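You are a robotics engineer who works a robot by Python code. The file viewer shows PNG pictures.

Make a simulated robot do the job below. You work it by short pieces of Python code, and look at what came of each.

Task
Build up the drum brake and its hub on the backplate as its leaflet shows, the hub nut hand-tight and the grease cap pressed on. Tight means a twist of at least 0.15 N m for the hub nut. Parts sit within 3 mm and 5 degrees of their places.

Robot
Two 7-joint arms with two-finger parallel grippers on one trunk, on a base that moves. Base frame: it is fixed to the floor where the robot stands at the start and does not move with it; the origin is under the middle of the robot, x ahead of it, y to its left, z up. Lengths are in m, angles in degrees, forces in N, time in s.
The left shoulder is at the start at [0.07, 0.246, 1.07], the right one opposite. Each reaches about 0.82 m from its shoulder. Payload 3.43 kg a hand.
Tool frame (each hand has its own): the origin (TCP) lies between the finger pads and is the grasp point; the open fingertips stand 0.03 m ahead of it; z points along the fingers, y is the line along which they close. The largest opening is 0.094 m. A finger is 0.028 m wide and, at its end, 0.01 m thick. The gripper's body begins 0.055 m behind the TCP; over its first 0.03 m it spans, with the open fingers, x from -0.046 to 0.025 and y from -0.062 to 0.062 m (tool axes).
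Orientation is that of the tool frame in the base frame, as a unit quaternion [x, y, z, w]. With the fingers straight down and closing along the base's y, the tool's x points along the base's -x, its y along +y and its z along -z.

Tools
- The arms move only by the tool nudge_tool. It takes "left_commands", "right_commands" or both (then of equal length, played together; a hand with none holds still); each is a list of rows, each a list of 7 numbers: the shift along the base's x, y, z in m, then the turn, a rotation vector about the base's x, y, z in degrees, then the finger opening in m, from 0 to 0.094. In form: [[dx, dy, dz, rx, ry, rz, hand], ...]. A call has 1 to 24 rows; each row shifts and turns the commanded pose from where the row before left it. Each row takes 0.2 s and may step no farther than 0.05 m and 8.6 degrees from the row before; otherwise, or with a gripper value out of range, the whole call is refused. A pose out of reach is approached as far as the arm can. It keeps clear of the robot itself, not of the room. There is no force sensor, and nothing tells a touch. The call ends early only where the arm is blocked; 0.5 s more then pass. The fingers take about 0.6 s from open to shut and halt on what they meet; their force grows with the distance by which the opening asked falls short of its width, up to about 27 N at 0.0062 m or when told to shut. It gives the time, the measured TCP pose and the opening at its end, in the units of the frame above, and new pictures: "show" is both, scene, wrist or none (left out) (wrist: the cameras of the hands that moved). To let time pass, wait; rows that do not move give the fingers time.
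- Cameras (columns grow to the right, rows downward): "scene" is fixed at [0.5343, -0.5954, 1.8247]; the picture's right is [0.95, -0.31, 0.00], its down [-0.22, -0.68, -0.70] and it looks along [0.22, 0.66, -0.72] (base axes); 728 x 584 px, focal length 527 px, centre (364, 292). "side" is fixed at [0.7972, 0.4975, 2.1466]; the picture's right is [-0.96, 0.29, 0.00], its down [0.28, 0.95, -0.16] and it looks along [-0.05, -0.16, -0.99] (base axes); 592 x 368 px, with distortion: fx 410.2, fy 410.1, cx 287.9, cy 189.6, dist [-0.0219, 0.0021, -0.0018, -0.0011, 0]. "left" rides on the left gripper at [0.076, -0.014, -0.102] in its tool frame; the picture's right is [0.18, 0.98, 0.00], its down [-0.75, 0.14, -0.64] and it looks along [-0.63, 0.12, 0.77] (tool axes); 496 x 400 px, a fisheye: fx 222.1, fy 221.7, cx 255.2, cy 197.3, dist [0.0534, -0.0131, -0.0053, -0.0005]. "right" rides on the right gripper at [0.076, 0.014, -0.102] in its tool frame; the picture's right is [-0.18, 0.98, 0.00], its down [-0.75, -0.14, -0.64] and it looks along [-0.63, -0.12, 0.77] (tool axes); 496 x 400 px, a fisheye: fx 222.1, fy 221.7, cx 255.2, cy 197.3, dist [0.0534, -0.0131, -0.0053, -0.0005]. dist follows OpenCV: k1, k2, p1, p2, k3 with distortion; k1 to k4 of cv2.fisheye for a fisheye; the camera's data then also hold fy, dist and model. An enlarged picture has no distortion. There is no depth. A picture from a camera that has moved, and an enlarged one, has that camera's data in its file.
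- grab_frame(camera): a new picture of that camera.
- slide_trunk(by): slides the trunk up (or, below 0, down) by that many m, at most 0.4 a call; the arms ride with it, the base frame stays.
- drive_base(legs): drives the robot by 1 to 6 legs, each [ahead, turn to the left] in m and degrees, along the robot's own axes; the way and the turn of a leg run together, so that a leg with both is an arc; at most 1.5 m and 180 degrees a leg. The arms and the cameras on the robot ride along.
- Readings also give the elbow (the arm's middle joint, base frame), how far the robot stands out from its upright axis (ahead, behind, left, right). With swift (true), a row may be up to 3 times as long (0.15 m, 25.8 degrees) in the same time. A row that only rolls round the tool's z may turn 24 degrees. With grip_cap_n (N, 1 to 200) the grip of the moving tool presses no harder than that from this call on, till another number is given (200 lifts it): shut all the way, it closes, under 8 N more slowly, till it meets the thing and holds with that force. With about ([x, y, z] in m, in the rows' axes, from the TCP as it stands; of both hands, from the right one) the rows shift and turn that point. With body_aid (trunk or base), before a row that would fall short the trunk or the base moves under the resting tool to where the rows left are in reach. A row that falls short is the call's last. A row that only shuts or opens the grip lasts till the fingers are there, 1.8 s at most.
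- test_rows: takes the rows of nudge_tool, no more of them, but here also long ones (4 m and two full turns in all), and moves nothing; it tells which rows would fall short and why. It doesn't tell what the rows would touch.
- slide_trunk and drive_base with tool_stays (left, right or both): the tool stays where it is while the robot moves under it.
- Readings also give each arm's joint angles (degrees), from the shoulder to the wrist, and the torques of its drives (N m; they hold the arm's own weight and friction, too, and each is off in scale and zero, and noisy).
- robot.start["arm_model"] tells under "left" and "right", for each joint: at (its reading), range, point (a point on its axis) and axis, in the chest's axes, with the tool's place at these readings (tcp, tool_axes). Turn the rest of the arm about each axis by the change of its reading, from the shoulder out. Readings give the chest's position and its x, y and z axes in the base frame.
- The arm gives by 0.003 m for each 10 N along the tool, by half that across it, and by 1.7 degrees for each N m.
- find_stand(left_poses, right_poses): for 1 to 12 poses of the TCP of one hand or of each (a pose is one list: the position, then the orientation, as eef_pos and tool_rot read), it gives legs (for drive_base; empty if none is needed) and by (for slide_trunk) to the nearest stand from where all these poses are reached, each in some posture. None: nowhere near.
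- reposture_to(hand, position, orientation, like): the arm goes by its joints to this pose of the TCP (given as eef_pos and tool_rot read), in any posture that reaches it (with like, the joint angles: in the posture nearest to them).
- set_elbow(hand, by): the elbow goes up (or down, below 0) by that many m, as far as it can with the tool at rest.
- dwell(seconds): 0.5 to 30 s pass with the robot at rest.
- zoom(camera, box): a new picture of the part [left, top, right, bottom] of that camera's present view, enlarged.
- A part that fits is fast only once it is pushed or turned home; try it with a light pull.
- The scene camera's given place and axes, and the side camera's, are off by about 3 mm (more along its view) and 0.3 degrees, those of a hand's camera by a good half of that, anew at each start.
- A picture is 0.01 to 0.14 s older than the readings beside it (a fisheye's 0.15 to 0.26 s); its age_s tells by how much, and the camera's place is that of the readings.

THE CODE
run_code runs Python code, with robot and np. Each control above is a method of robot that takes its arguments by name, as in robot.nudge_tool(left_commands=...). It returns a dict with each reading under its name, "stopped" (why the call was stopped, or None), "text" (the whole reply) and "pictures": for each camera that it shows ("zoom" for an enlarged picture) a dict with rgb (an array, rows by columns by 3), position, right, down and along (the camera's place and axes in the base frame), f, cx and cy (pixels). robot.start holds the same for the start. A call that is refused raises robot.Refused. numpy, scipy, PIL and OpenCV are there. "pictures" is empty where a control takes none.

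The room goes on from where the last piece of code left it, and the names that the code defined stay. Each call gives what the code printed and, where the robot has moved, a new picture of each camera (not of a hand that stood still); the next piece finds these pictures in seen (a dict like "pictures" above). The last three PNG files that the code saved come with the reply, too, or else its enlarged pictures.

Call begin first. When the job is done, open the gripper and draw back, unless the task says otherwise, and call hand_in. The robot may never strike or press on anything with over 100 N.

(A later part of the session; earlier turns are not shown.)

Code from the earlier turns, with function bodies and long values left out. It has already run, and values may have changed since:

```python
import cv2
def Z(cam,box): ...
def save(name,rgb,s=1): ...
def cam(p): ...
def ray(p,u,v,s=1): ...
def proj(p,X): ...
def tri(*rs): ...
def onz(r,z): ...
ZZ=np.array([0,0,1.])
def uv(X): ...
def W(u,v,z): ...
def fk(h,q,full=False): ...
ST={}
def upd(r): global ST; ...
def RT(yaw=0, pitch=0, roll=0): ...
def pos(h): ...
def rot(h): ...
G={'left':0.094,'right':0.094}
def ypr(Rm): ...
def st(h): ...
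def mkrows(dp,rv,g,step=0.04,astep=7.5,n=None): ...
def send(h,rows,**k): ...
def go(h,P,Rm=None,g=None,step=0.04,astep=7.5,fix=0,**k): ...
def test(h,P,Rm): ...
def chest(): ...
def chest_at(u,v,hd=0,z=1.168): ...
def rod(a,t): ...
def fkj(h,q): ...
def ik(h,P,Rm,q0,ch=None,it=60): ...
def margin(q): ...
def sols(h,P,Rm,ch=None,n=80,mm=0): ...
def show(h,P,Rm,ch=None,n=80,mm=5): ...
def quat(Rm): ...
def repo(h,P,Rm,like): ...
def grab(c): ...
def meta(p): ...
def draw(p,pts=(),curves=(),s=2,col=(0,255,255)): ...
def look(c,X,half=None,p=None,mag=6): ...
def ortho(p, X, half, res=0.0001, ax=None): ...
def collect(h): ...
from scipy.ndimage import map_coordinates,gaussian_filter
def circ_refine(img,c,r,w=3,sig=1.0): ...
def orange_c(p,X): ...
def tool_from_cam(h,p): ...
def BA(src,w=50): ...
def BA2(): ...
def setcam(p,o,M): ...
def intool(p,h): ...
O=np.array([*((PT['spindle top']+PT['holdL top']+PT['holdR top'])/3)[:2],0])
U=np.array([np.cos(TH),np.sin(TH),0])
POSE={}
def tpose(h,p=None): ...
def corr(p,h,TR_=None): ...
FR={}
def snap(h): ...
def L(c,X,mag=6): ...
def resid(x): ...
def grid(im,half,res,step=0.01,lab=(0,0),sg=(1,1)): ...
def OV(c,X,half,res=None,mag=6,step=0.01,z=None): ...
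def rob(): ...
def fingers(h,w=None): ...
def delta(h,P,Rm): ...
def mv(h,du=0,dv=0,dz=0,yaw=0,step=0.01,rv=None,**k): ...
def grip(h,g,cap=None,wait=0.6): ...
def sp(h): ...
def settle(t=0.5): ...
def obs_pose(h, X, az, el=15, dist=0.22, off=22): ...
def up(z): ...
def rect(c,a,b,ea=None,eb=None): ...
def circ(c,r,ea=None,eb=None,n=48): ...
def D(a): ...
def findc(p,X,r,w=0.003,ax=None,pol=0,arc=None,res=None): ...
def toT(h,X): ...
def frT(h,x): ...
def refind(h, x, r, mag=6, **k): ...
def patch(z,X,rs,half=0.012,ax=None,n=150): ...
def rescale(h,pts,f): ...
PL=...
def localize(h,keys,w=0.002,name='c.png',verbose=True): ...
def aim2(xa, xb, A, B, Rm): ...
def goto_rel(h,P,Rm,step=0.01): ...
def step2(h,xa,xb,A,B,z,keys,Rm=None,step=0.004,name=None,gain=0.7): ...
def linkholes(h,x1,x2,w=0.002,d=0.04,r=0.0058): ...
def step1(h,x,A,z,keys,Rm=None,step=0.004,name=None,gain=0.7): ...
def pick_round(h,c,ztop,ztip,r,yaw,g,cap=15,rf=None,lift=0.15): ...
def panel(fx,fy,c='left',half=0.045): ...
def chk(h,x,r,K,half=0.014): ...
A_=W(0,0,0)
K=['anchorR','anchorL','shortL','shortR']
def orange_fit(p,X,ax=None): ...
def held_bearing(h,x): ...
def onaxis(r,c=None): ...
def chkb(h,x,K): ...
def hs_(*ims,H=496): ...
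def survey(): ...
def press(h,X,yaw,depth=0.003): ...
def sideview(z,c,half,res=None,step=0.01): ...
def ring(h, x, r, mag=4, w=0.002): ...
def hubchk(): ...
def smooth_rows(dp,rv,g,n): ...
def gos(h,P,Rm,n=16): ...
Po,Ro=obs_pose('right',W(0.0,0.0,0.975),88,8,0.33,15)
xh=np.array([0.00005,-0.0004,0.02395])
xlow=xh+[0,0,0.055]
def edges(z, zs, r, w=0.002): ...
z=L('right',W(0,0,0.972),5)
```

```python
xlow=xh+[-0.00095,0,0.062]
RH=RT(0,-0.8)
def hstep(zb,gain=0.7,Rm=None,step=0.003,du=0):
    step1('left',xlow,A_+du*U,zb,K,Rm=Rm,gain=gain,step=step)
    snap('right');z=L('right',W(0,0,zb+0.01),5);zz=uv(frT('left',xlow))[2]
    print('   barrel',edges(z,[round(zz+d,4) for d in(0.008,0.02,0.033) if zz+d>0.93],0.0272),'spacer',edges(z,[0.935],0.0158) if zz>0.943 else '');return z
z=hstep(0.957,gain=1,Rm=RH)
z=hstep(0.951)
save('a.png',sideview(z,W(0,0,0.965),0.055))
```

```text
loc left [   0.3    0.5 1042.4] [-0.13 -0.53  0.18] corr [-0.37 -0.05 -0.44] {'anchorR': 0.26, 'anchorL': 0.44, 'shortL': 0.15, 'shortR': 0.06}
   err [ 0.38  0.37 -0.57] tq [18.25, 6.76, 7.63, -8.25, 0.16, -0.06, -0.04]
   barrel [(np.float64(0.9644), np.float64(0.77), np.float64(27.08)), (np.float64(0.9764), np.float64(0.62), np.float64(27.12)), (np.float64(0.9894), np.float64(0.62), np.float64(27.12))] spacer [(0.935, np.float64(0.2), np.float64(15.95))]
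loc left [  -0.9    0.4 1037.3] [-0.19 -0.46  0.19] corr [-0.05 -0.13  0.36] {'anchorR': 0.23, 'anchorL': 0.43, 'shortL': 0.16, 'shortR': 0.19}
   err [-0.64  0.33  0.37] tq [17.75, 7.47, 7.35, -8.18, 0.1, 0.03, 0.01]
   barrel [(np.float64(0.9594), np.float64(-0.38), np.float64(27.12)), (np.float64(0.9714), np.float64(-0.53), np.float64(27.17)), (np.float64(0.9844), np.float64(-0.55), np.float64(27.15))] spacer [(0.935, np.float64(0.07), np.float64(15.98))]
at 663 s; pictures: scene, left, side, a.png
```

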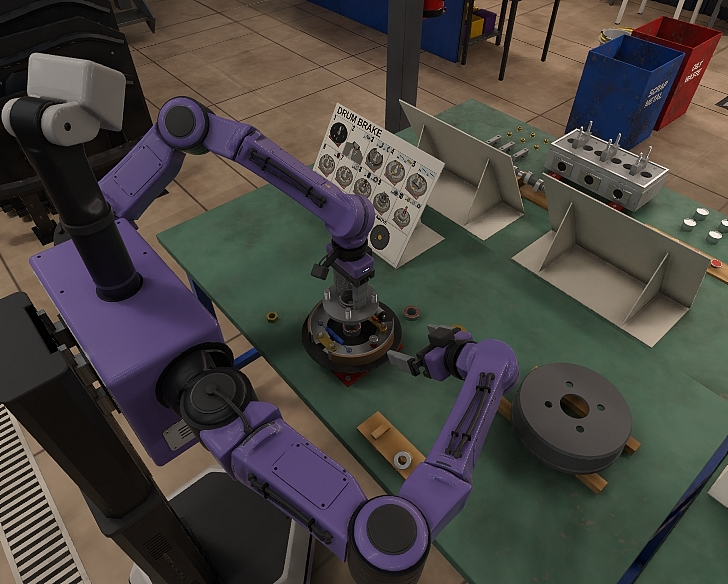

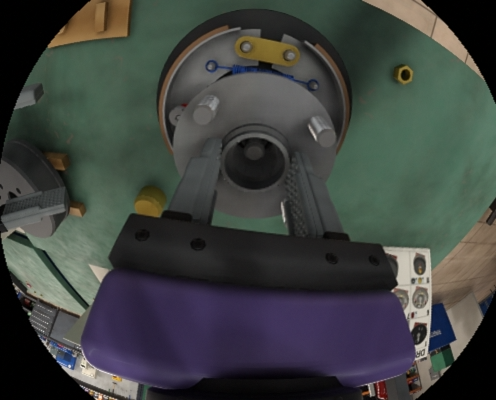

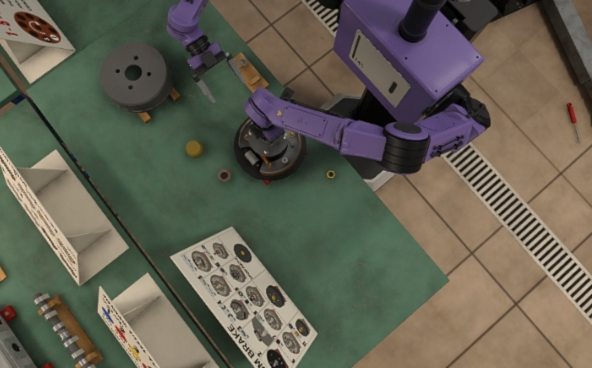

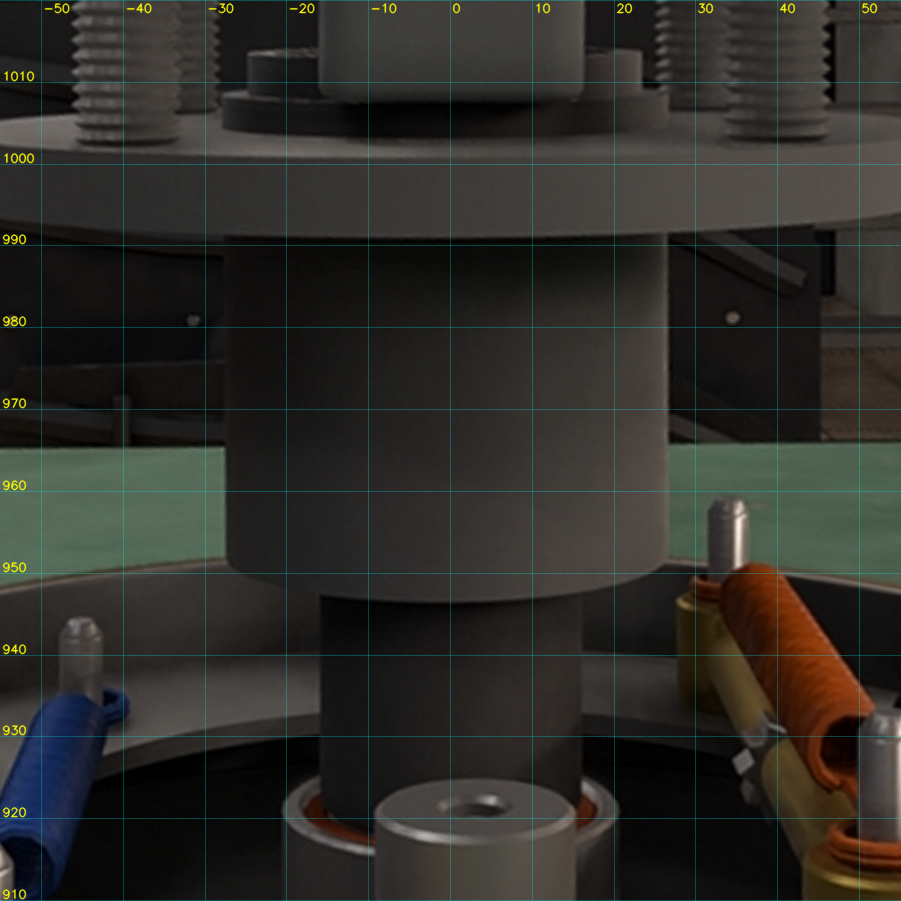

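```python
def hdown(dz,du=0,dv=0):
    mv('left',du=du,dv=dv,dz=dz,step=0.0015);settle();localize('left',K,name=None,verbose=False);p=uv(frT('left',xlow));print('bottom',(p*1000).round(2),ypr(POSE['left'][1]).round(2),'tq',ST['left_joint torques']);return p
p=hdown(-0.004,0.0004,-0.0002)
for tgt in(0.943,0.935,0.926):
    if ST['left_joint torques'][0]<15: print('resistance');break
    p=hdown(tgt-p[2],-0.4*p[0],-0.4*p[1])
snap('right');z=L('right',W(0,0,0.95),5);save('a.png',sideview(z,W(0,0,0.955),0.055))
```

```text
bottom [  0.2   -0.74 948.43] [-0.14 -0.54  0.17] tq [17.91, 7.74, 7.41, -7.96, 0.11, 0.0, -0.02]
bottom [  0.26  -0.26 942.58] [-0.09 -0.5   0.2 ] tq [17.94, 6.96, 7.54, -7.8, 0.06, 0.0, -0.02]
bottom [  0.67  -0.02 934.16] [-0.17 -0.57  0.23] tq [18.18, 6.99, 7.32, -8.06, 0.05, 0.02, -0.04]
bottom [ -0.25   0.24 925.98] [-0.16 -0.53  0.22] tq [18.06, 7.01, 7.43, -7.89, 0.12, 0.01, -0.06]
at 670 s; pictures: scene, left, side, a.png
```

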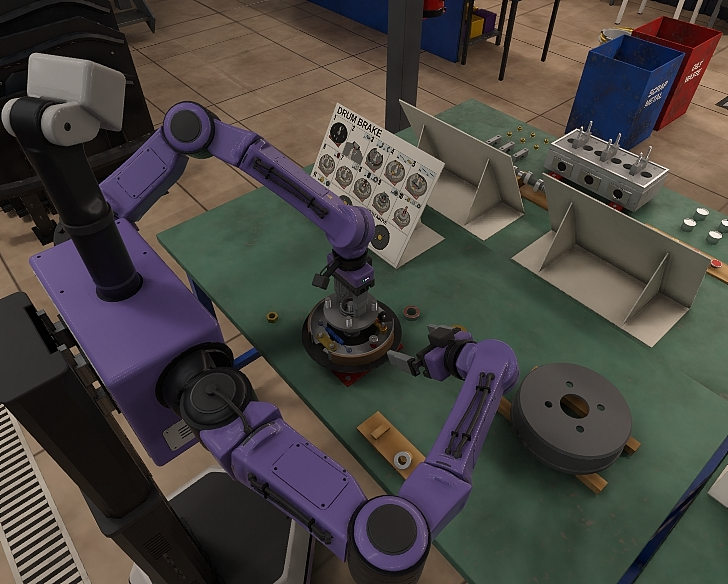

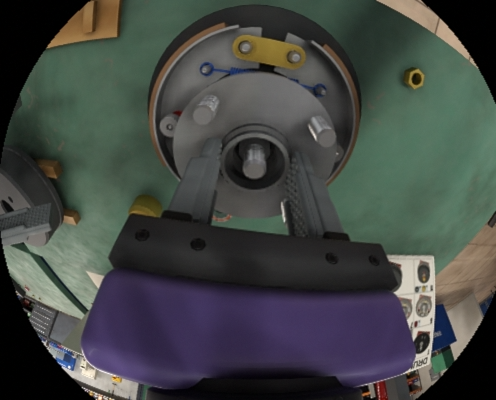

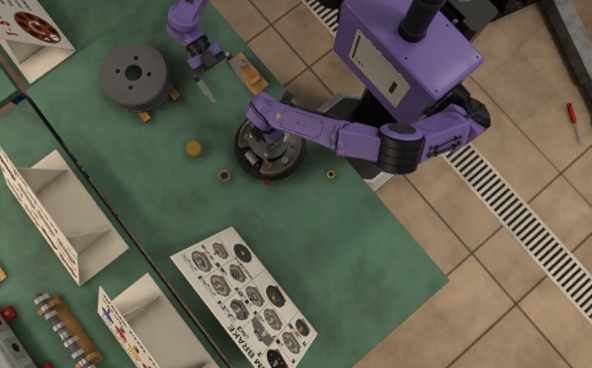

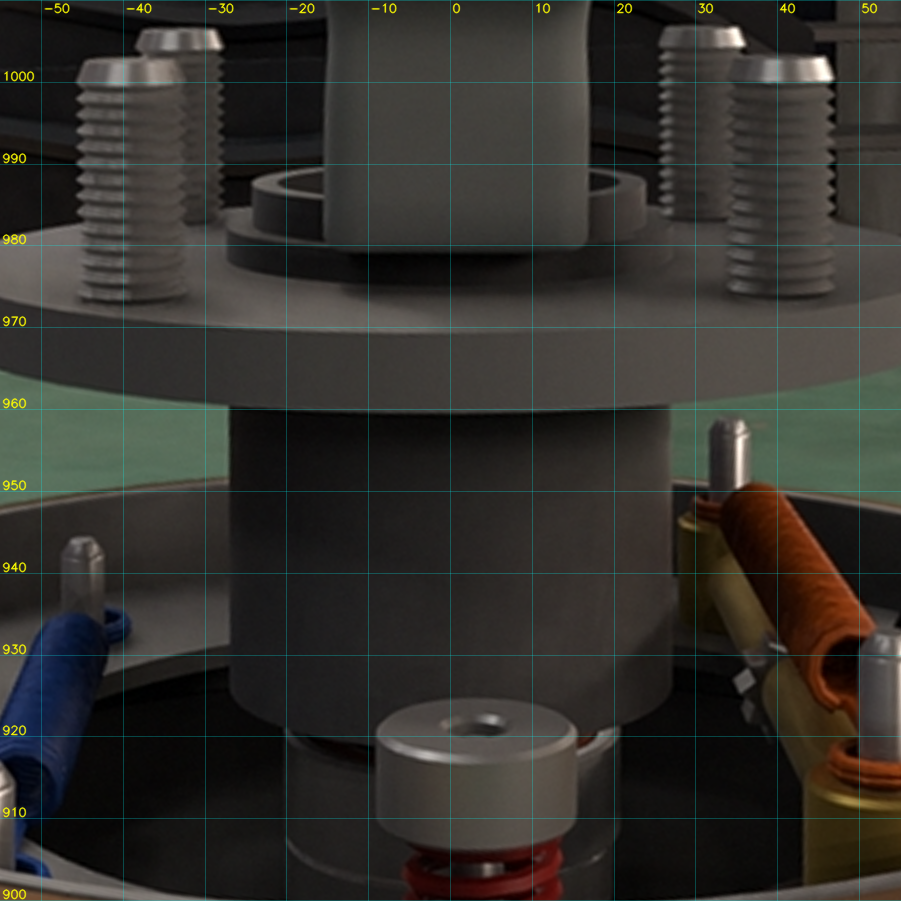

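```python
K=['anchorR','anchorL']
for tgt in(0.922,0.917,0.912,0.909):
    if ST['left_joint torques'][0]<15.5: print('resistance');break
    p=hdown(tgt-p[2],-0.3*p[0],-0.3*p[1])
for i in range(3):
    if ST['left_joint torques'][0]<13.5: break
    p=hdown(-0.002)
snap('right');z=L('right',W(0,0,0.94),5);save('a.png',sideview(z,W(0,0,0.945),0.055))
```

```text
bottom [  0.6    0.77 922.74] [-0.16 -0.55  0.22] tq [18.02, 6.85, 7.61, -7.68, 0.07, -0.01, -0.04]
bottom [  0.9    0.07 917.02] [-0.19 -0.59  0.2 ] tq [18.03, 7.24, 6.89, -8.3, -0.03, -0.06, -0.06]
bottom [  0.67   0.86 910.83] [-0.1  -0.55  0.3 ] tq [18.09, 6.57, 7.44, -7.58, 0.09, -0.04, -0.04]
bottom [  0.23  -0.19 910.1 ] [-0.17 -0.52  0.25] tq [17.95, 6.28, 7.74, -7.61, 0.15, 0.01, -0.05]
bottom [  0.08  -0.41 908.38] [-0.08 -0.38  0.25] tq [17.12, 5.44, 7.48, -6.57, 0.31, 0.2, -0.01]
bottom [  0.05  -0.01 907.25] [-0.12 -0.27  0.15] tq [15.34, 5.2, 6.9, -5.14, 0.54, 0.3, -0.07]
bottom [  0.01  -0.04 907.2 ] [-0.12 -0.23  0.1 ] tq [13.68, 4.11, 5.86, -4.37, 0.64, 0.33, -0.03]
at 679 s; pictures: scene, left, side, a.png
```

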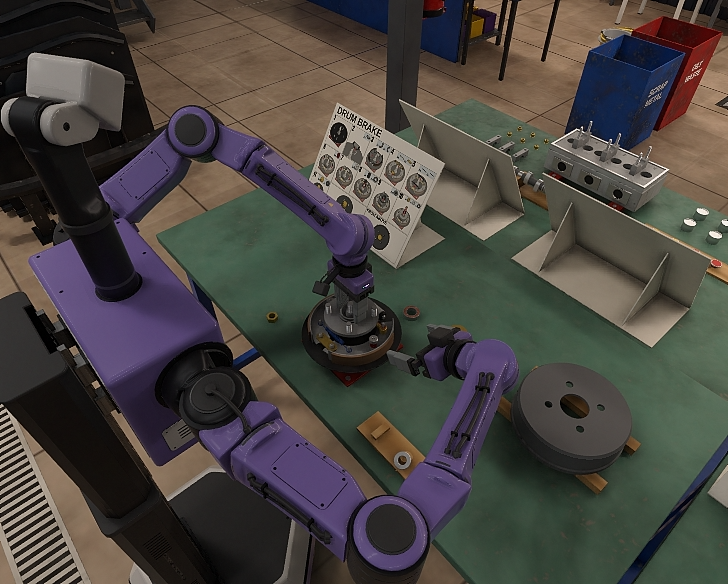

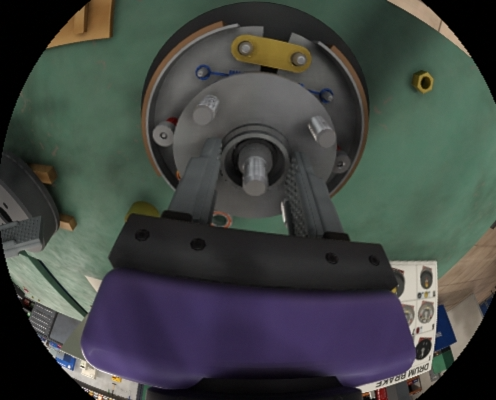

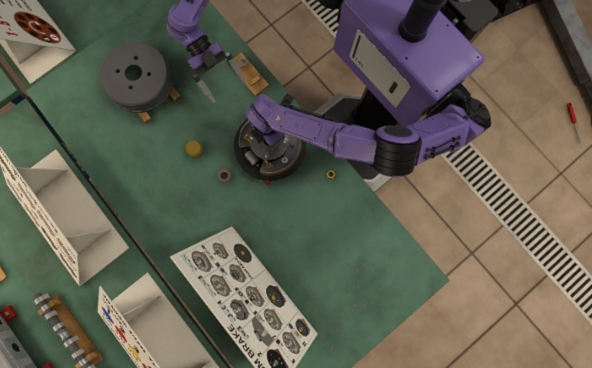

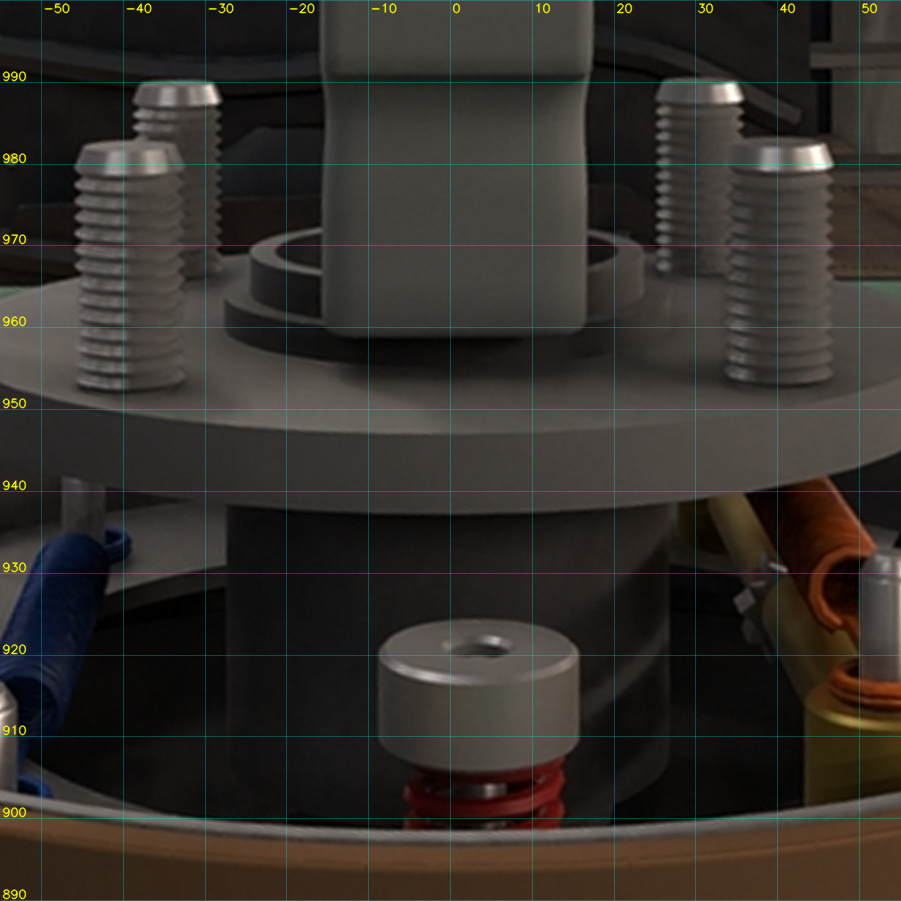

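```python
grip('left',0.056);mv('left',dz=0.02,step=0.005);mv('left',dz=0.05,step=0.02)
go('left',W(0.06,0,1.06),RT(0),g=0.094);settle()
K=['anchorR','anchorL'];localize('left',K+['spindle'],name=None)
z=L('left',W(0,0,0.9692),2.5)
def studs(h,zt=0.9858,ang=45):
    out=[]
    for k in range(4):
        X=W(0,0,zt)+0.05*D(ang+90*k);z=L(h,X)
        if z is None: continue
        Y=uv(findc(z,X,0.0048,0.003));out.append(Y);print('stud',(Y*1000).round(1),round(np.hypot(*Y[:2])*1000,1),round(np.degrees(np.arctan2(Y[1],Y[0]))%90,1))
    return out
studs('left')
save('a.png',hs_(OV('left',W(0,0,0.9692),0.03,z=L('left',W(0,0,0.9692),5),step=0.005),OV('left',W(0,0,0.9692),0.1,z=L('left',W(0,0,0.9692),1.8)),H=700))
```

```text
left width 0.0556
out of view left
out of view left
loc left [  60.9   -1.  1061. ] [-0.03 -0.29  0.14] corr [-0.06 -0.58 -0.06] {'spindle': 0.03}
stud [ 34.9  32.7 985.8] 47.8 43.1
stud [-35.6  35.4 985.8] 50.2 45.1
stud [-36.  -35.6 985.8] 50.7 44.7
stud [ 35.6 -36.4 985.8] 50.9 44.4
at 685 s; pictures: scene, left, side, a.png
```

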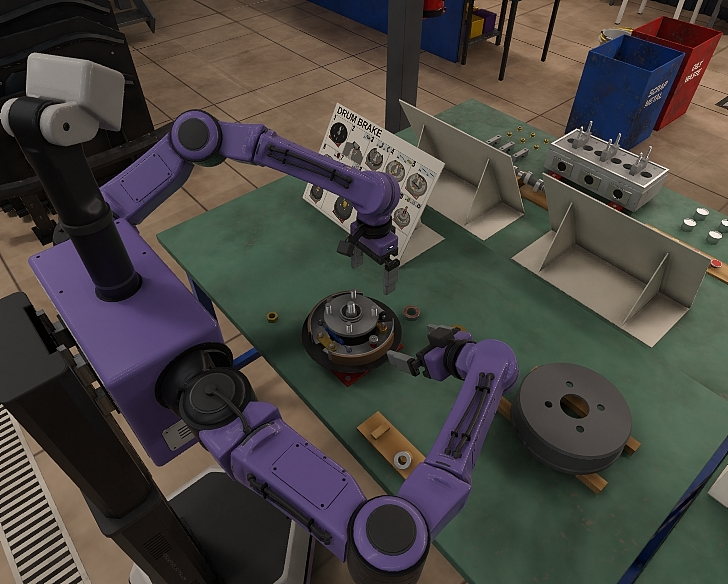

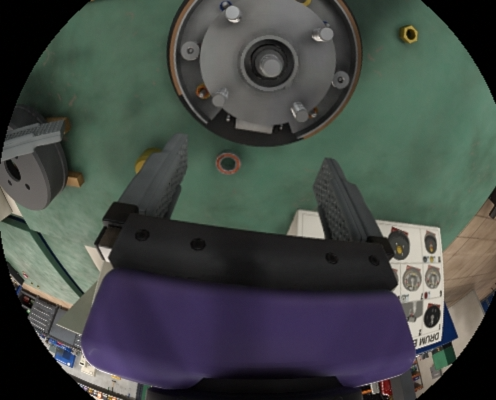

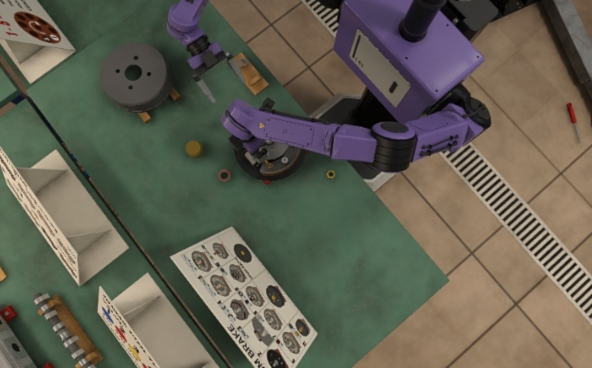

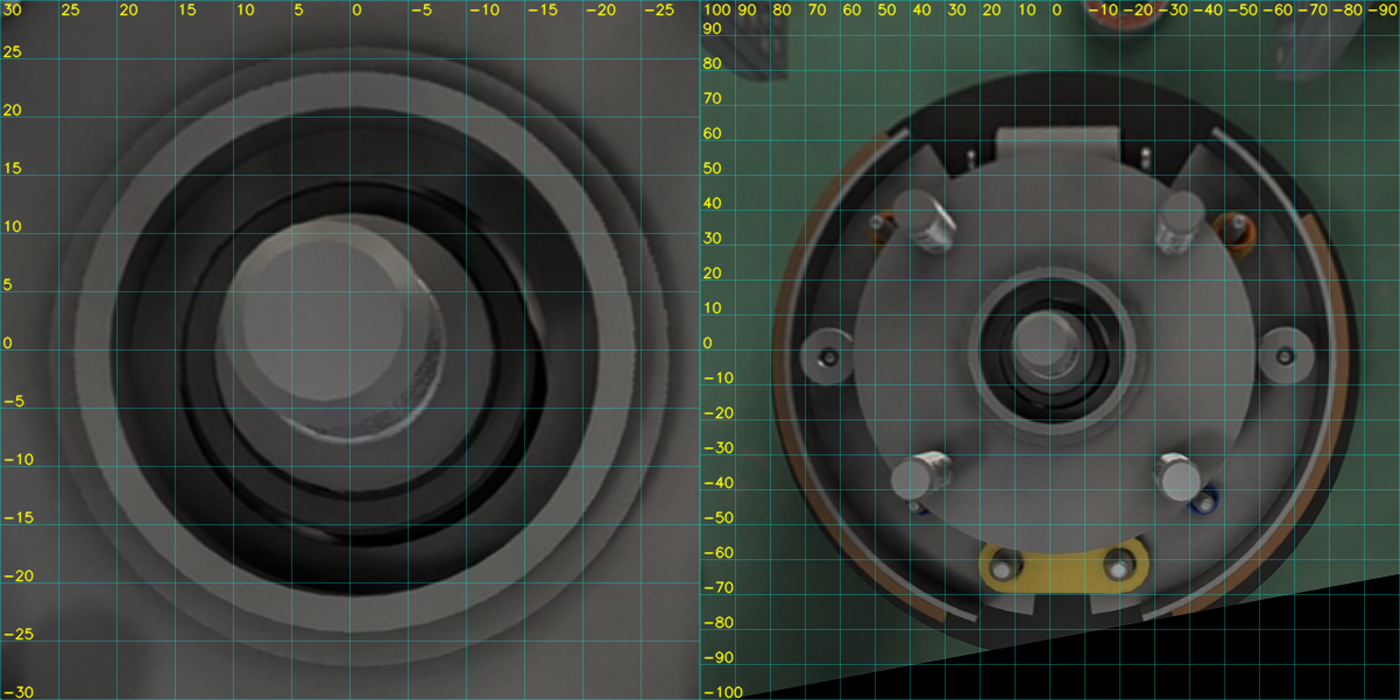

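```python
Po,Ro=obs_pose('left',W(0.0,0.0,0.975),-88,8,0.33,15);print(uv(Po),ypr(Ro))
go('left',W(0.03,0.2,1.08),RT(-60,25));go('left',Po,Ro);
c=W(0.1699,-0.0243,0)
go('right',W(0.06,-0.2,1.06),RT(70,20),g=0.056);go('right',c+1.04*ZZ,RT(70));settle();test('right',c+0.888*ZZ,RT(70))
go('right',c+0.93*ZZ,RT(70),step=0.025);settle();sp('right')
X,r=orange_fit(L('right',c+0.8628*ZZ,5),c+0.8628*ZZ);print(uv(X),r)
xb_=pick_round('right',X*[1,1,0],0.8628,0.858,0.0204,70,0.054,cap=200,rf=0.0175,lift=0.19)
xb_,r=held_bearing('right',xb_);xb_=rescale('right',[xb_],0.01654/r)[0];print(xb_*1000,r)
```

```text
[0.0077 0.1962 1.0295] [-88.  57.   0.]
every row is in reach
right uvz [168.6 -24.4 927.8] ypr [69.78 -0.41  0.11] w 0.0601 q [ 97  17  69  63 -48 -92   1] tq [19.53, 0.4, 7.73, -2.04, -0.21, -0.08, -0.18]
[ 0.1691 -0.024   0.8628] 0.016556999074470106
right uvz [170.1 -24.6 889. ] ypr [69.81  0.09 -0.  ] w 0.0543 q [ 93  16  68  61 -51 -87  -2] tq [20.36, 1.25, 7.16, -1.74, -0.26, 0.02, -0.1]
right width 0.0396
right uvz [170.3 -24.6 888.9] ypr [69.8   0.09  0.02] w 0.0396 q [ 93  16  68  61 -51 -87  -2] tq [20.6, 0.01, 6.62, -1.66, -0.23, 0.1, -0.13]
[-1.2341 -0.9373 26.0555]
right uvz [ 169.2  -24.6 1078.6] ypr [69.73  0.06 -0.06] w 0.0396 q [ 110   17   73   60  -32 -110    7] tq [20.49, 1.69, 6.94, -2.57, -0.3, 0.04, -0.24]
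[-0.8841 -0.1061 26.0555]
[-0.9345 -0.4602 26.3022] 0.016508571862879563
at 704 s; pictures: scene, right, left, side, b.png
```

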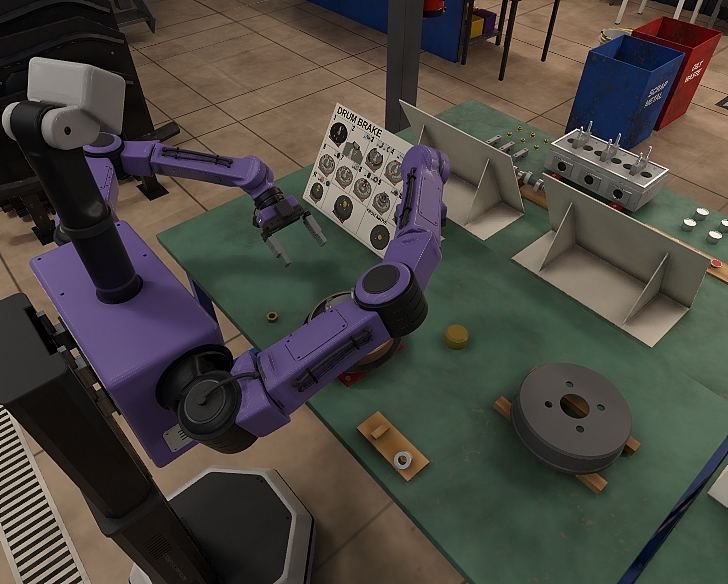

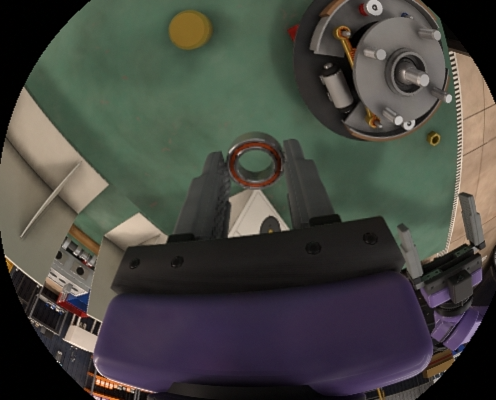

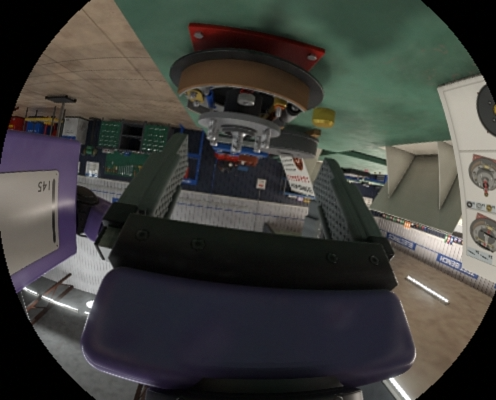

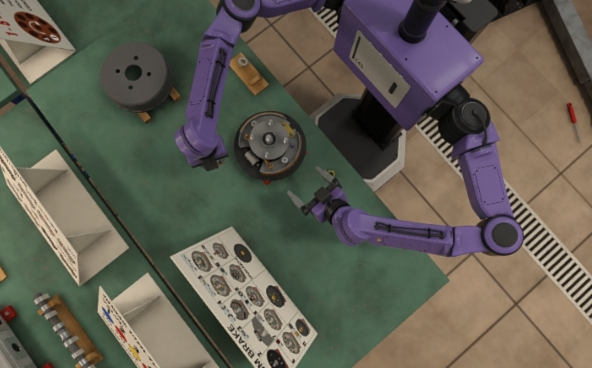

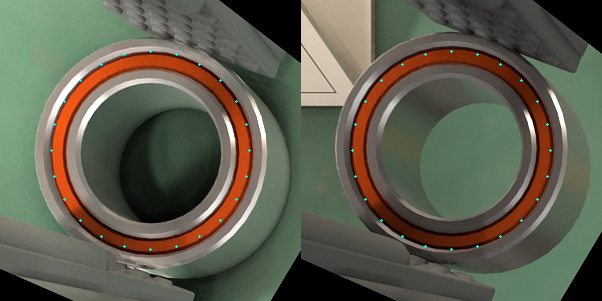

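```python
sp('right'); sp('left')
```

```text
right uvz [ 169.2  -24.6 1078.6] ypr [69.73  0.06 -0.06] w 0.0396 q [ 110   17   73   60  -32 -110    7] tq [20.49, 1.69, 6.94, -2.57, -0.3, 0.04, -0.24]
left uvz [   8.8  194.8 1029.2] ypr [-88.15  56.65  -0.04] w 0.0938 q [ 97  68  77 116 -28 -53 -49] tq [11.2, -0.68, 7.78, -0.11, 0.61, 0.51, -0.03]
at 704 s; pictures: none, as the robot has not moved
```

```python
print(PL,xb_,K)
snap('right');snap('left')
save('a.png',np.hstack([FR['right']['rgb'],FR['left']['rgb']]))
```

```text
{'spindle': (array([0.7459, 0.1449, 0.9946]), 0.006), 'anchorL': (array([0.6717, 0.1357, 0.9304]), 0.0022), 'anchorR': (array([0.6871, 0.0987, 0.9304]), 0.0022), 'holdL': (array([0.7174, 0.2132, 0.9417]), 0.00125), 'holdR': (array([0.7744, 0.0766, 0.9417]), 0.00125), 'longL': (array([0.7632, 0.2142, 0.9474]), 0.00115), 'longR': (array([0.8077, 0.108 , 0.9474]), 0.00115), 'shortL': (array([0.681 , 0.1715, 0.932 ]), 0.00115), 'shortR': (array([0.7194, 0.0799, 0.932 ]), 0.00115)} [-0.0009 -0.0005  0.0263] ['anchorR', 'anchorL']
at 704 s; pictures: a.png
```

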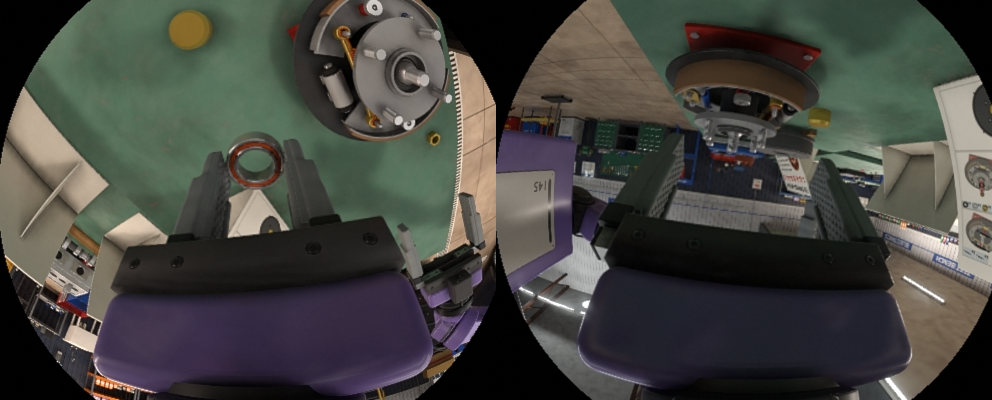

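```python
Rm=RT(0)
go('right',W(0,0,1.05)-Rm@xb_,Rm,step=0.02,astep=6);settle()
localize('right',K,name='c.png')
y,r=held_bearing('right',xb_);print(y*1000,r*1000)
step1('right',xb_,A_,1.015,K,Rm=Rm,step=0.01,gain=1.0,name='c.png')
y,r=held_bearing('right',xb_);print(y*1000,r*1000)
snap('left');z=L('left',W(0,0,0.99),3);save('a.png',up(z)['rgb'] if isinstance(up(z),dict) else up(z))
save('b.png',L('right',W(0,0,1.0),3)['rgb'])
```

```text
loc right [  -1.1    1.9 1073.1] [ 0.33 -0.19 -0.16] corr [ 0.32 -0.1  -0.38] {'anchorR': 0.35, 'anchorL': 0.44}
[-1.0121 -0.4859 26.3022] 16.545488809692916
loc right [  -0.7   -0.2 1043.3] [-0.15  0.16  0.22] corr [ 0.11  0.33 -0.73] {'anchorR': 0.43, 'anchorL': 0.43}
   err [ 0.33 -0.53  1.99] tq [14.78, 1.65, 6.62, -4.09, -0.27, 0.01, -0.2]
[-1.0307 -0.4748 26.3022] 16.559106855749352
at 709 s; pictures: scene, right, side, c.png, a.png, b.png
```

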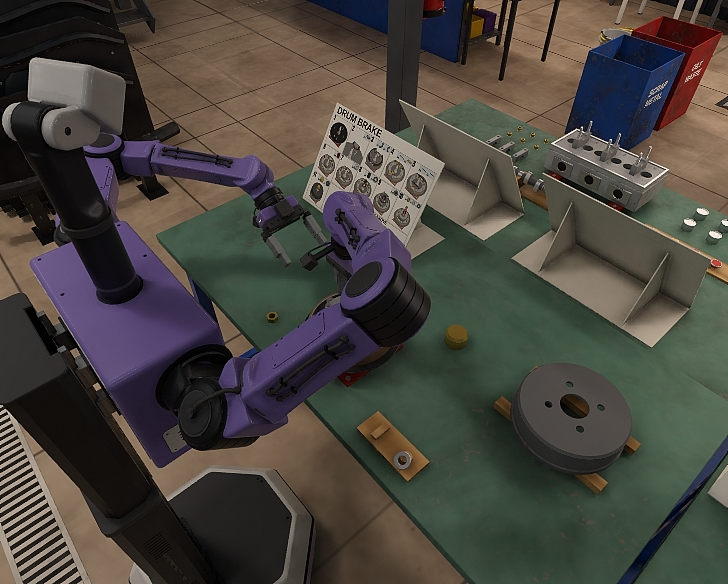

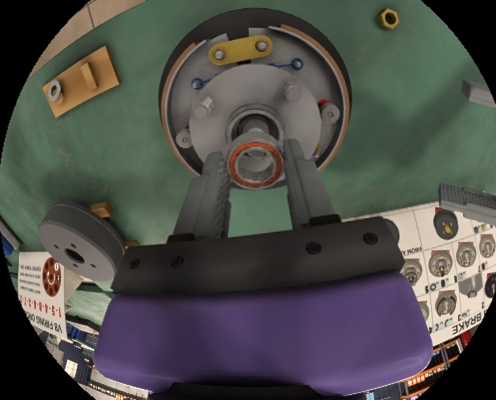

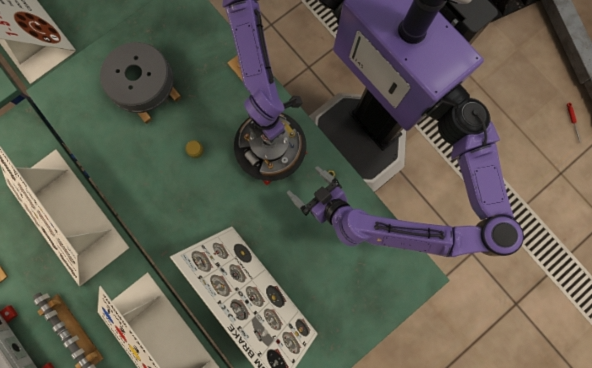

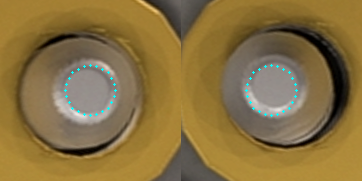

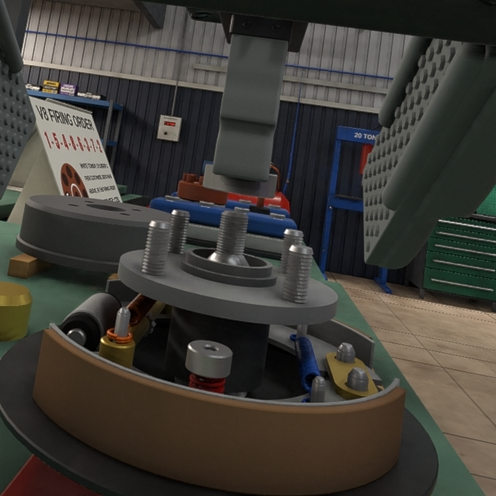

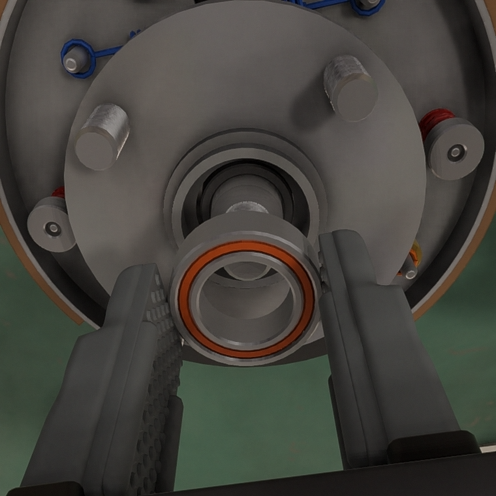

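```python
xb_=y
step1('right',xb_,A_,0.997,K,Rm=Rm,step=0.005)
step1('right',xb_,A_,0.9865,K,Rm=Rm,step=0.004)
step1('right',xb_,A_,0.9845,K,Rm=Rm,step=0.002,name='c.png')
y,r=held_bearing('right',xb_);print(y*1000,r*1000)
snap('left');z=L('left',W(0,0,0.975),6);save('a.png',sideview(z,W(0,0,0.975),0.04))
save('b.png',L('right',W(0,0,0.975),4)['rgb'])
```

```text
loc right [  -0.9    0.9 1022.7] [-0.15  0.1   0.28] corr [ 0.32  0.17 -0.16] {'anchorR': 0.2, 'anchorL': 0.26}
   err [ 0.17  0.59 -0.56] tq [14.75, 1.43, 6.61, -3.94, -0.24, -0.02, -0.09]
loc right [  -1.4    0.3 1013.8] [-0.16 -0.17 -0.2 ] corr [ 0.35 -0.26 -0.33] {'anchorR': 0.2, 'anchorL': 0.24}
   err [-0.43 -0.22  1.02] tq [15.22, 1.49, 6.49, -3.2, -0.21, 0.01, -0.11]
loc right [  -1.1    0.3 1011. ] [ 0.28 -0.11 -0.12] corr [-0.38  0.51 -0.41] {'anchorR': 0.18, 'anchorL': 0.14}
   err [-0.13 -0.24  0.16] tq [14.95, 1.37, 6.85, -3.35, -0.28, 0.02, -0.12]
[-1.0416 -0.4715 26.3022] 16.592364612295516
at 713 s; pictures: scene, right, side, c.png, a.png, b.png
```

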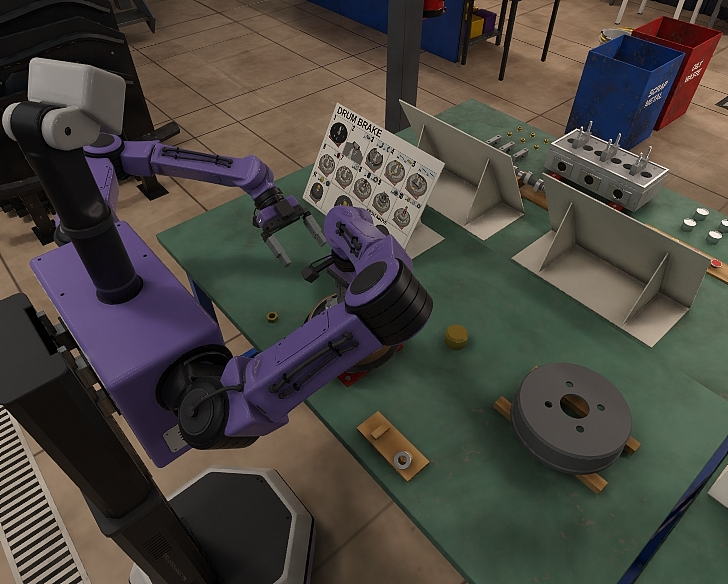

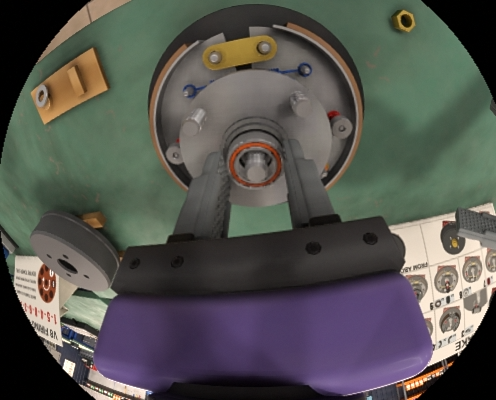

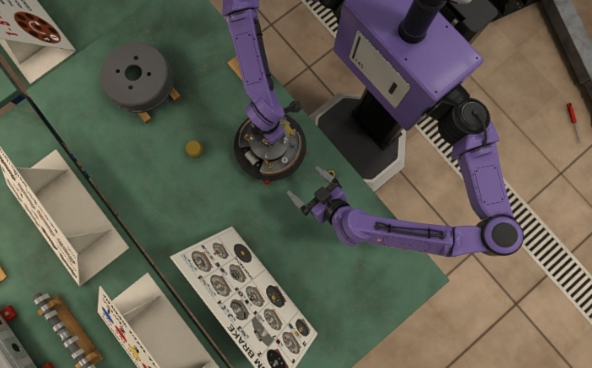

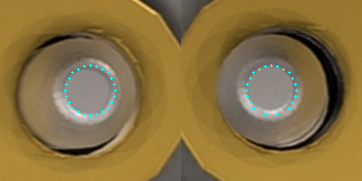

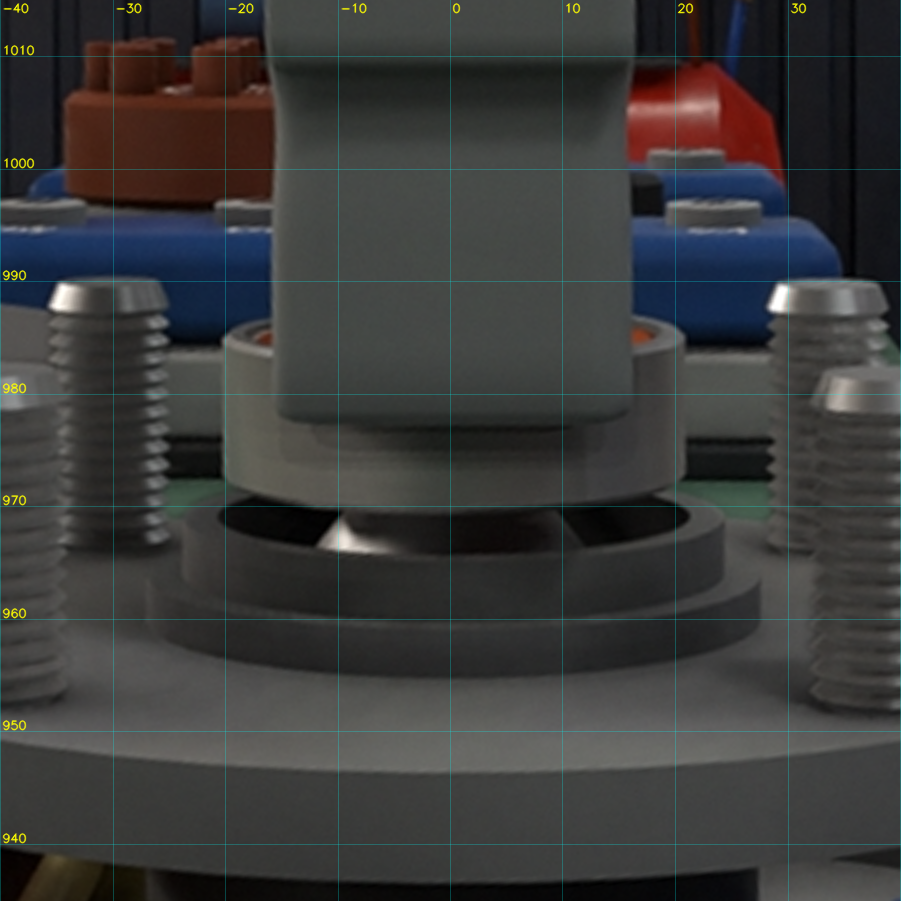

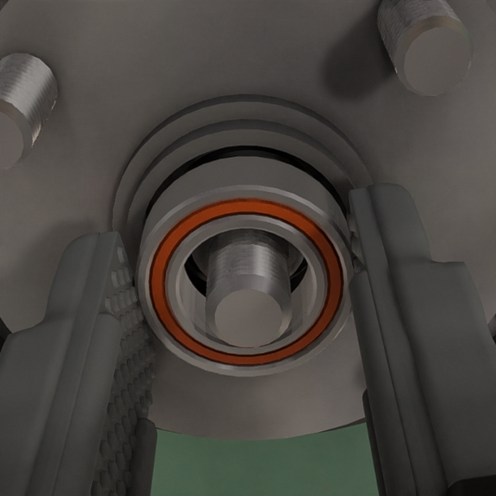

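```python
step1('right',xb_,A_,0.9815,K,Rm=Rm,step=0.001)
step1('right',xb_,A_,0.9785,K,Rm=Rm,step=0.001,gain=0.4)
y,r=held_bearing('right',xb_);print(y*1000,r*1000)
snap('left');z=L('left',W(0,0,0.975),6);save('a.png',sideview(z,W(0,0,0.975),0.04))
save('b.png',L('right',W(0,0,0.975),4)['rgb'])
```

```text
loc right [  -0.6    0.4 1007.5] [-0.18  0.14  0.14] corr [ 0.23  0.06 -0.19] {'anchorR': 0.16, 'anchorL': 0.19}
   err [ 0.54  0.03 -0.33] tq [14.95, 1.35, 6.81, -3.93, -0.33, 0.04, -0.15]
loc right [  -0.8    0.4 1004.4] [ 0.26 -0.1  -0.15] corr [ 0.41  0.36 -0.27] {'anchorR': 0.15, 'anchorL': 0.19}
   err [ 0.18 -0.16 -0.4 ] tq [14.93, 1.37, 6.81, -3.95, -0.18, -0.03, -0.13]
[-1.0282 -0.4607 26.3022] 16.708915141736348
at 717 s; pictures: scene, right, side, a.png, b.png
```

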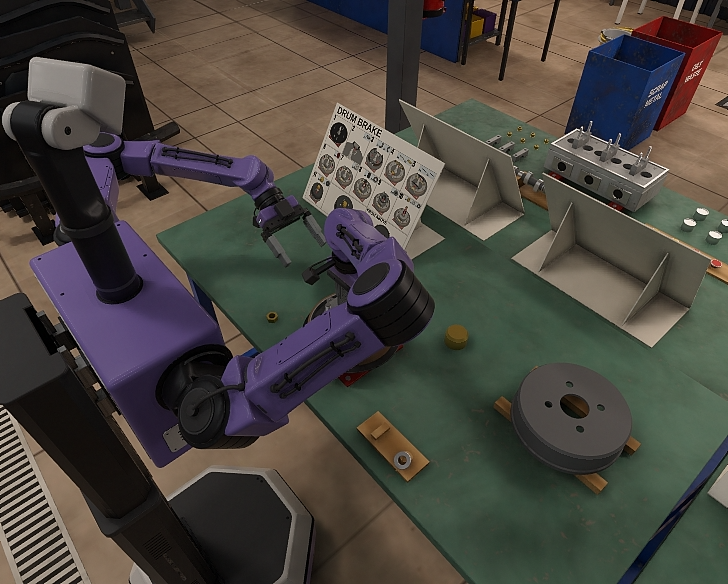

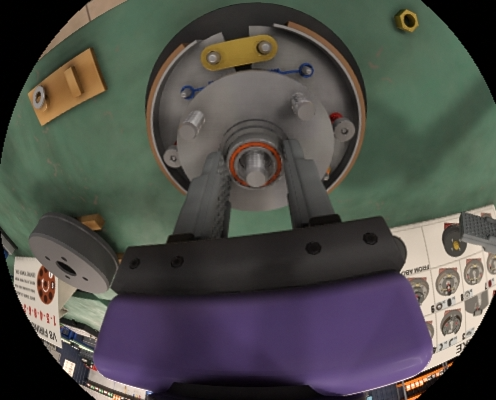

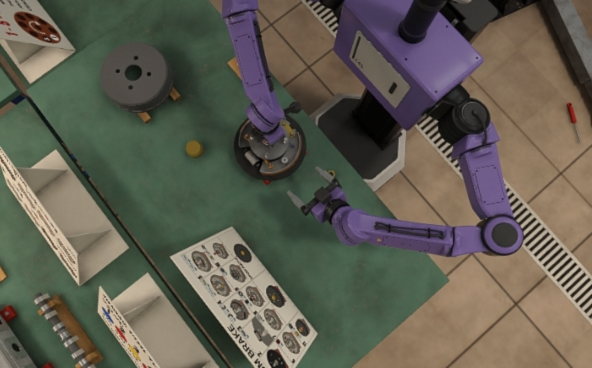

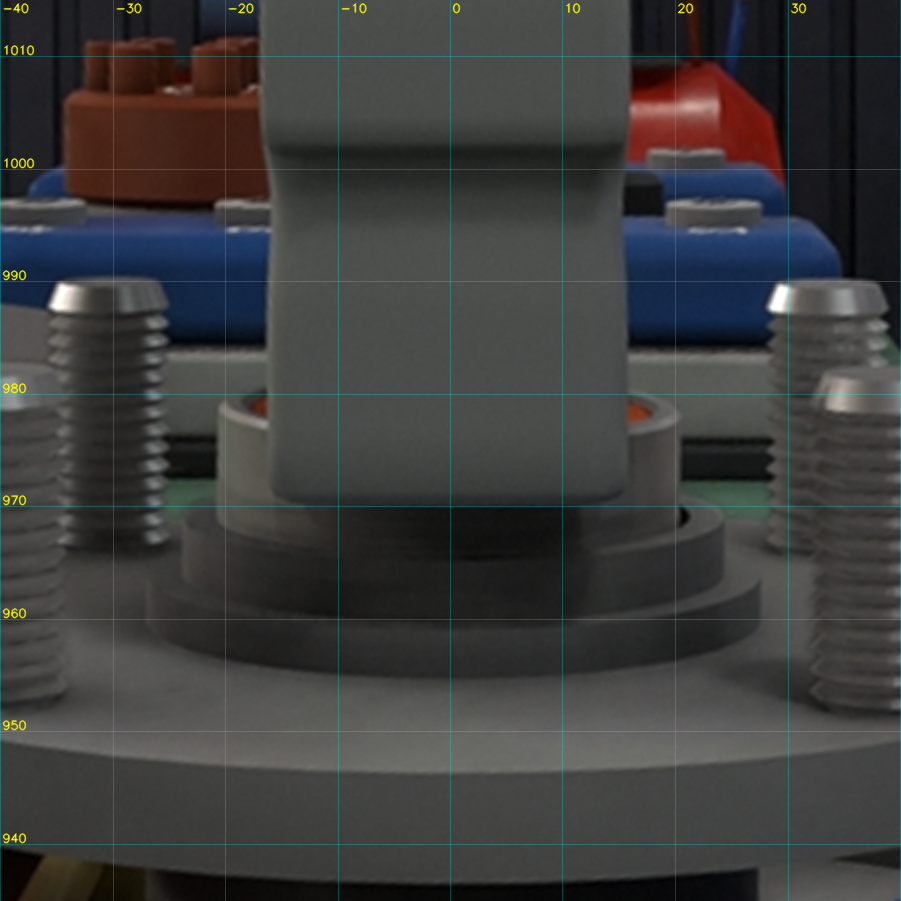

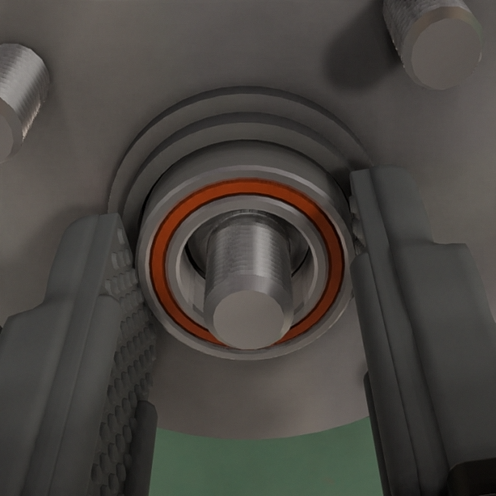

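```python
step1('right',xb_,A_,0.9742,K,Rm=Rm,step=0.001,gain=0.3)
grip('right',0.048);settle()
snap('left');z=L('left',W(0,0,0.975),6);a=sideview(z,W(0,0,0.975),0.04,res=0.04/300)
mv('right',dz=0.012,step=0.004);settle()
snap('left');z=L('left',W(0,0,0.975),6);b=sideview(z,W(0,0,0.975),0.04,res=0.04/300)
save('a.png',np.hstack([a,b]))
snap('right');save('b.png',L('right',W(0,0,0.975),4)['rgb'])
```

```text
loc right [  -1.5    0.8 1000.9] [-0.23  0.25  0.15] corr [ 0.15  0.68 -0.47] {'anchorR': 0.17, 'anchorL': 0.16}
   err [-0.34  0.41  0.37] tq [14.89, 0.96, 7.23, -3.43, 0.02, 0.26, -0.14]
right width 0.0481
at 722 s; pictures: scene, right, side, a.png, b.png
```

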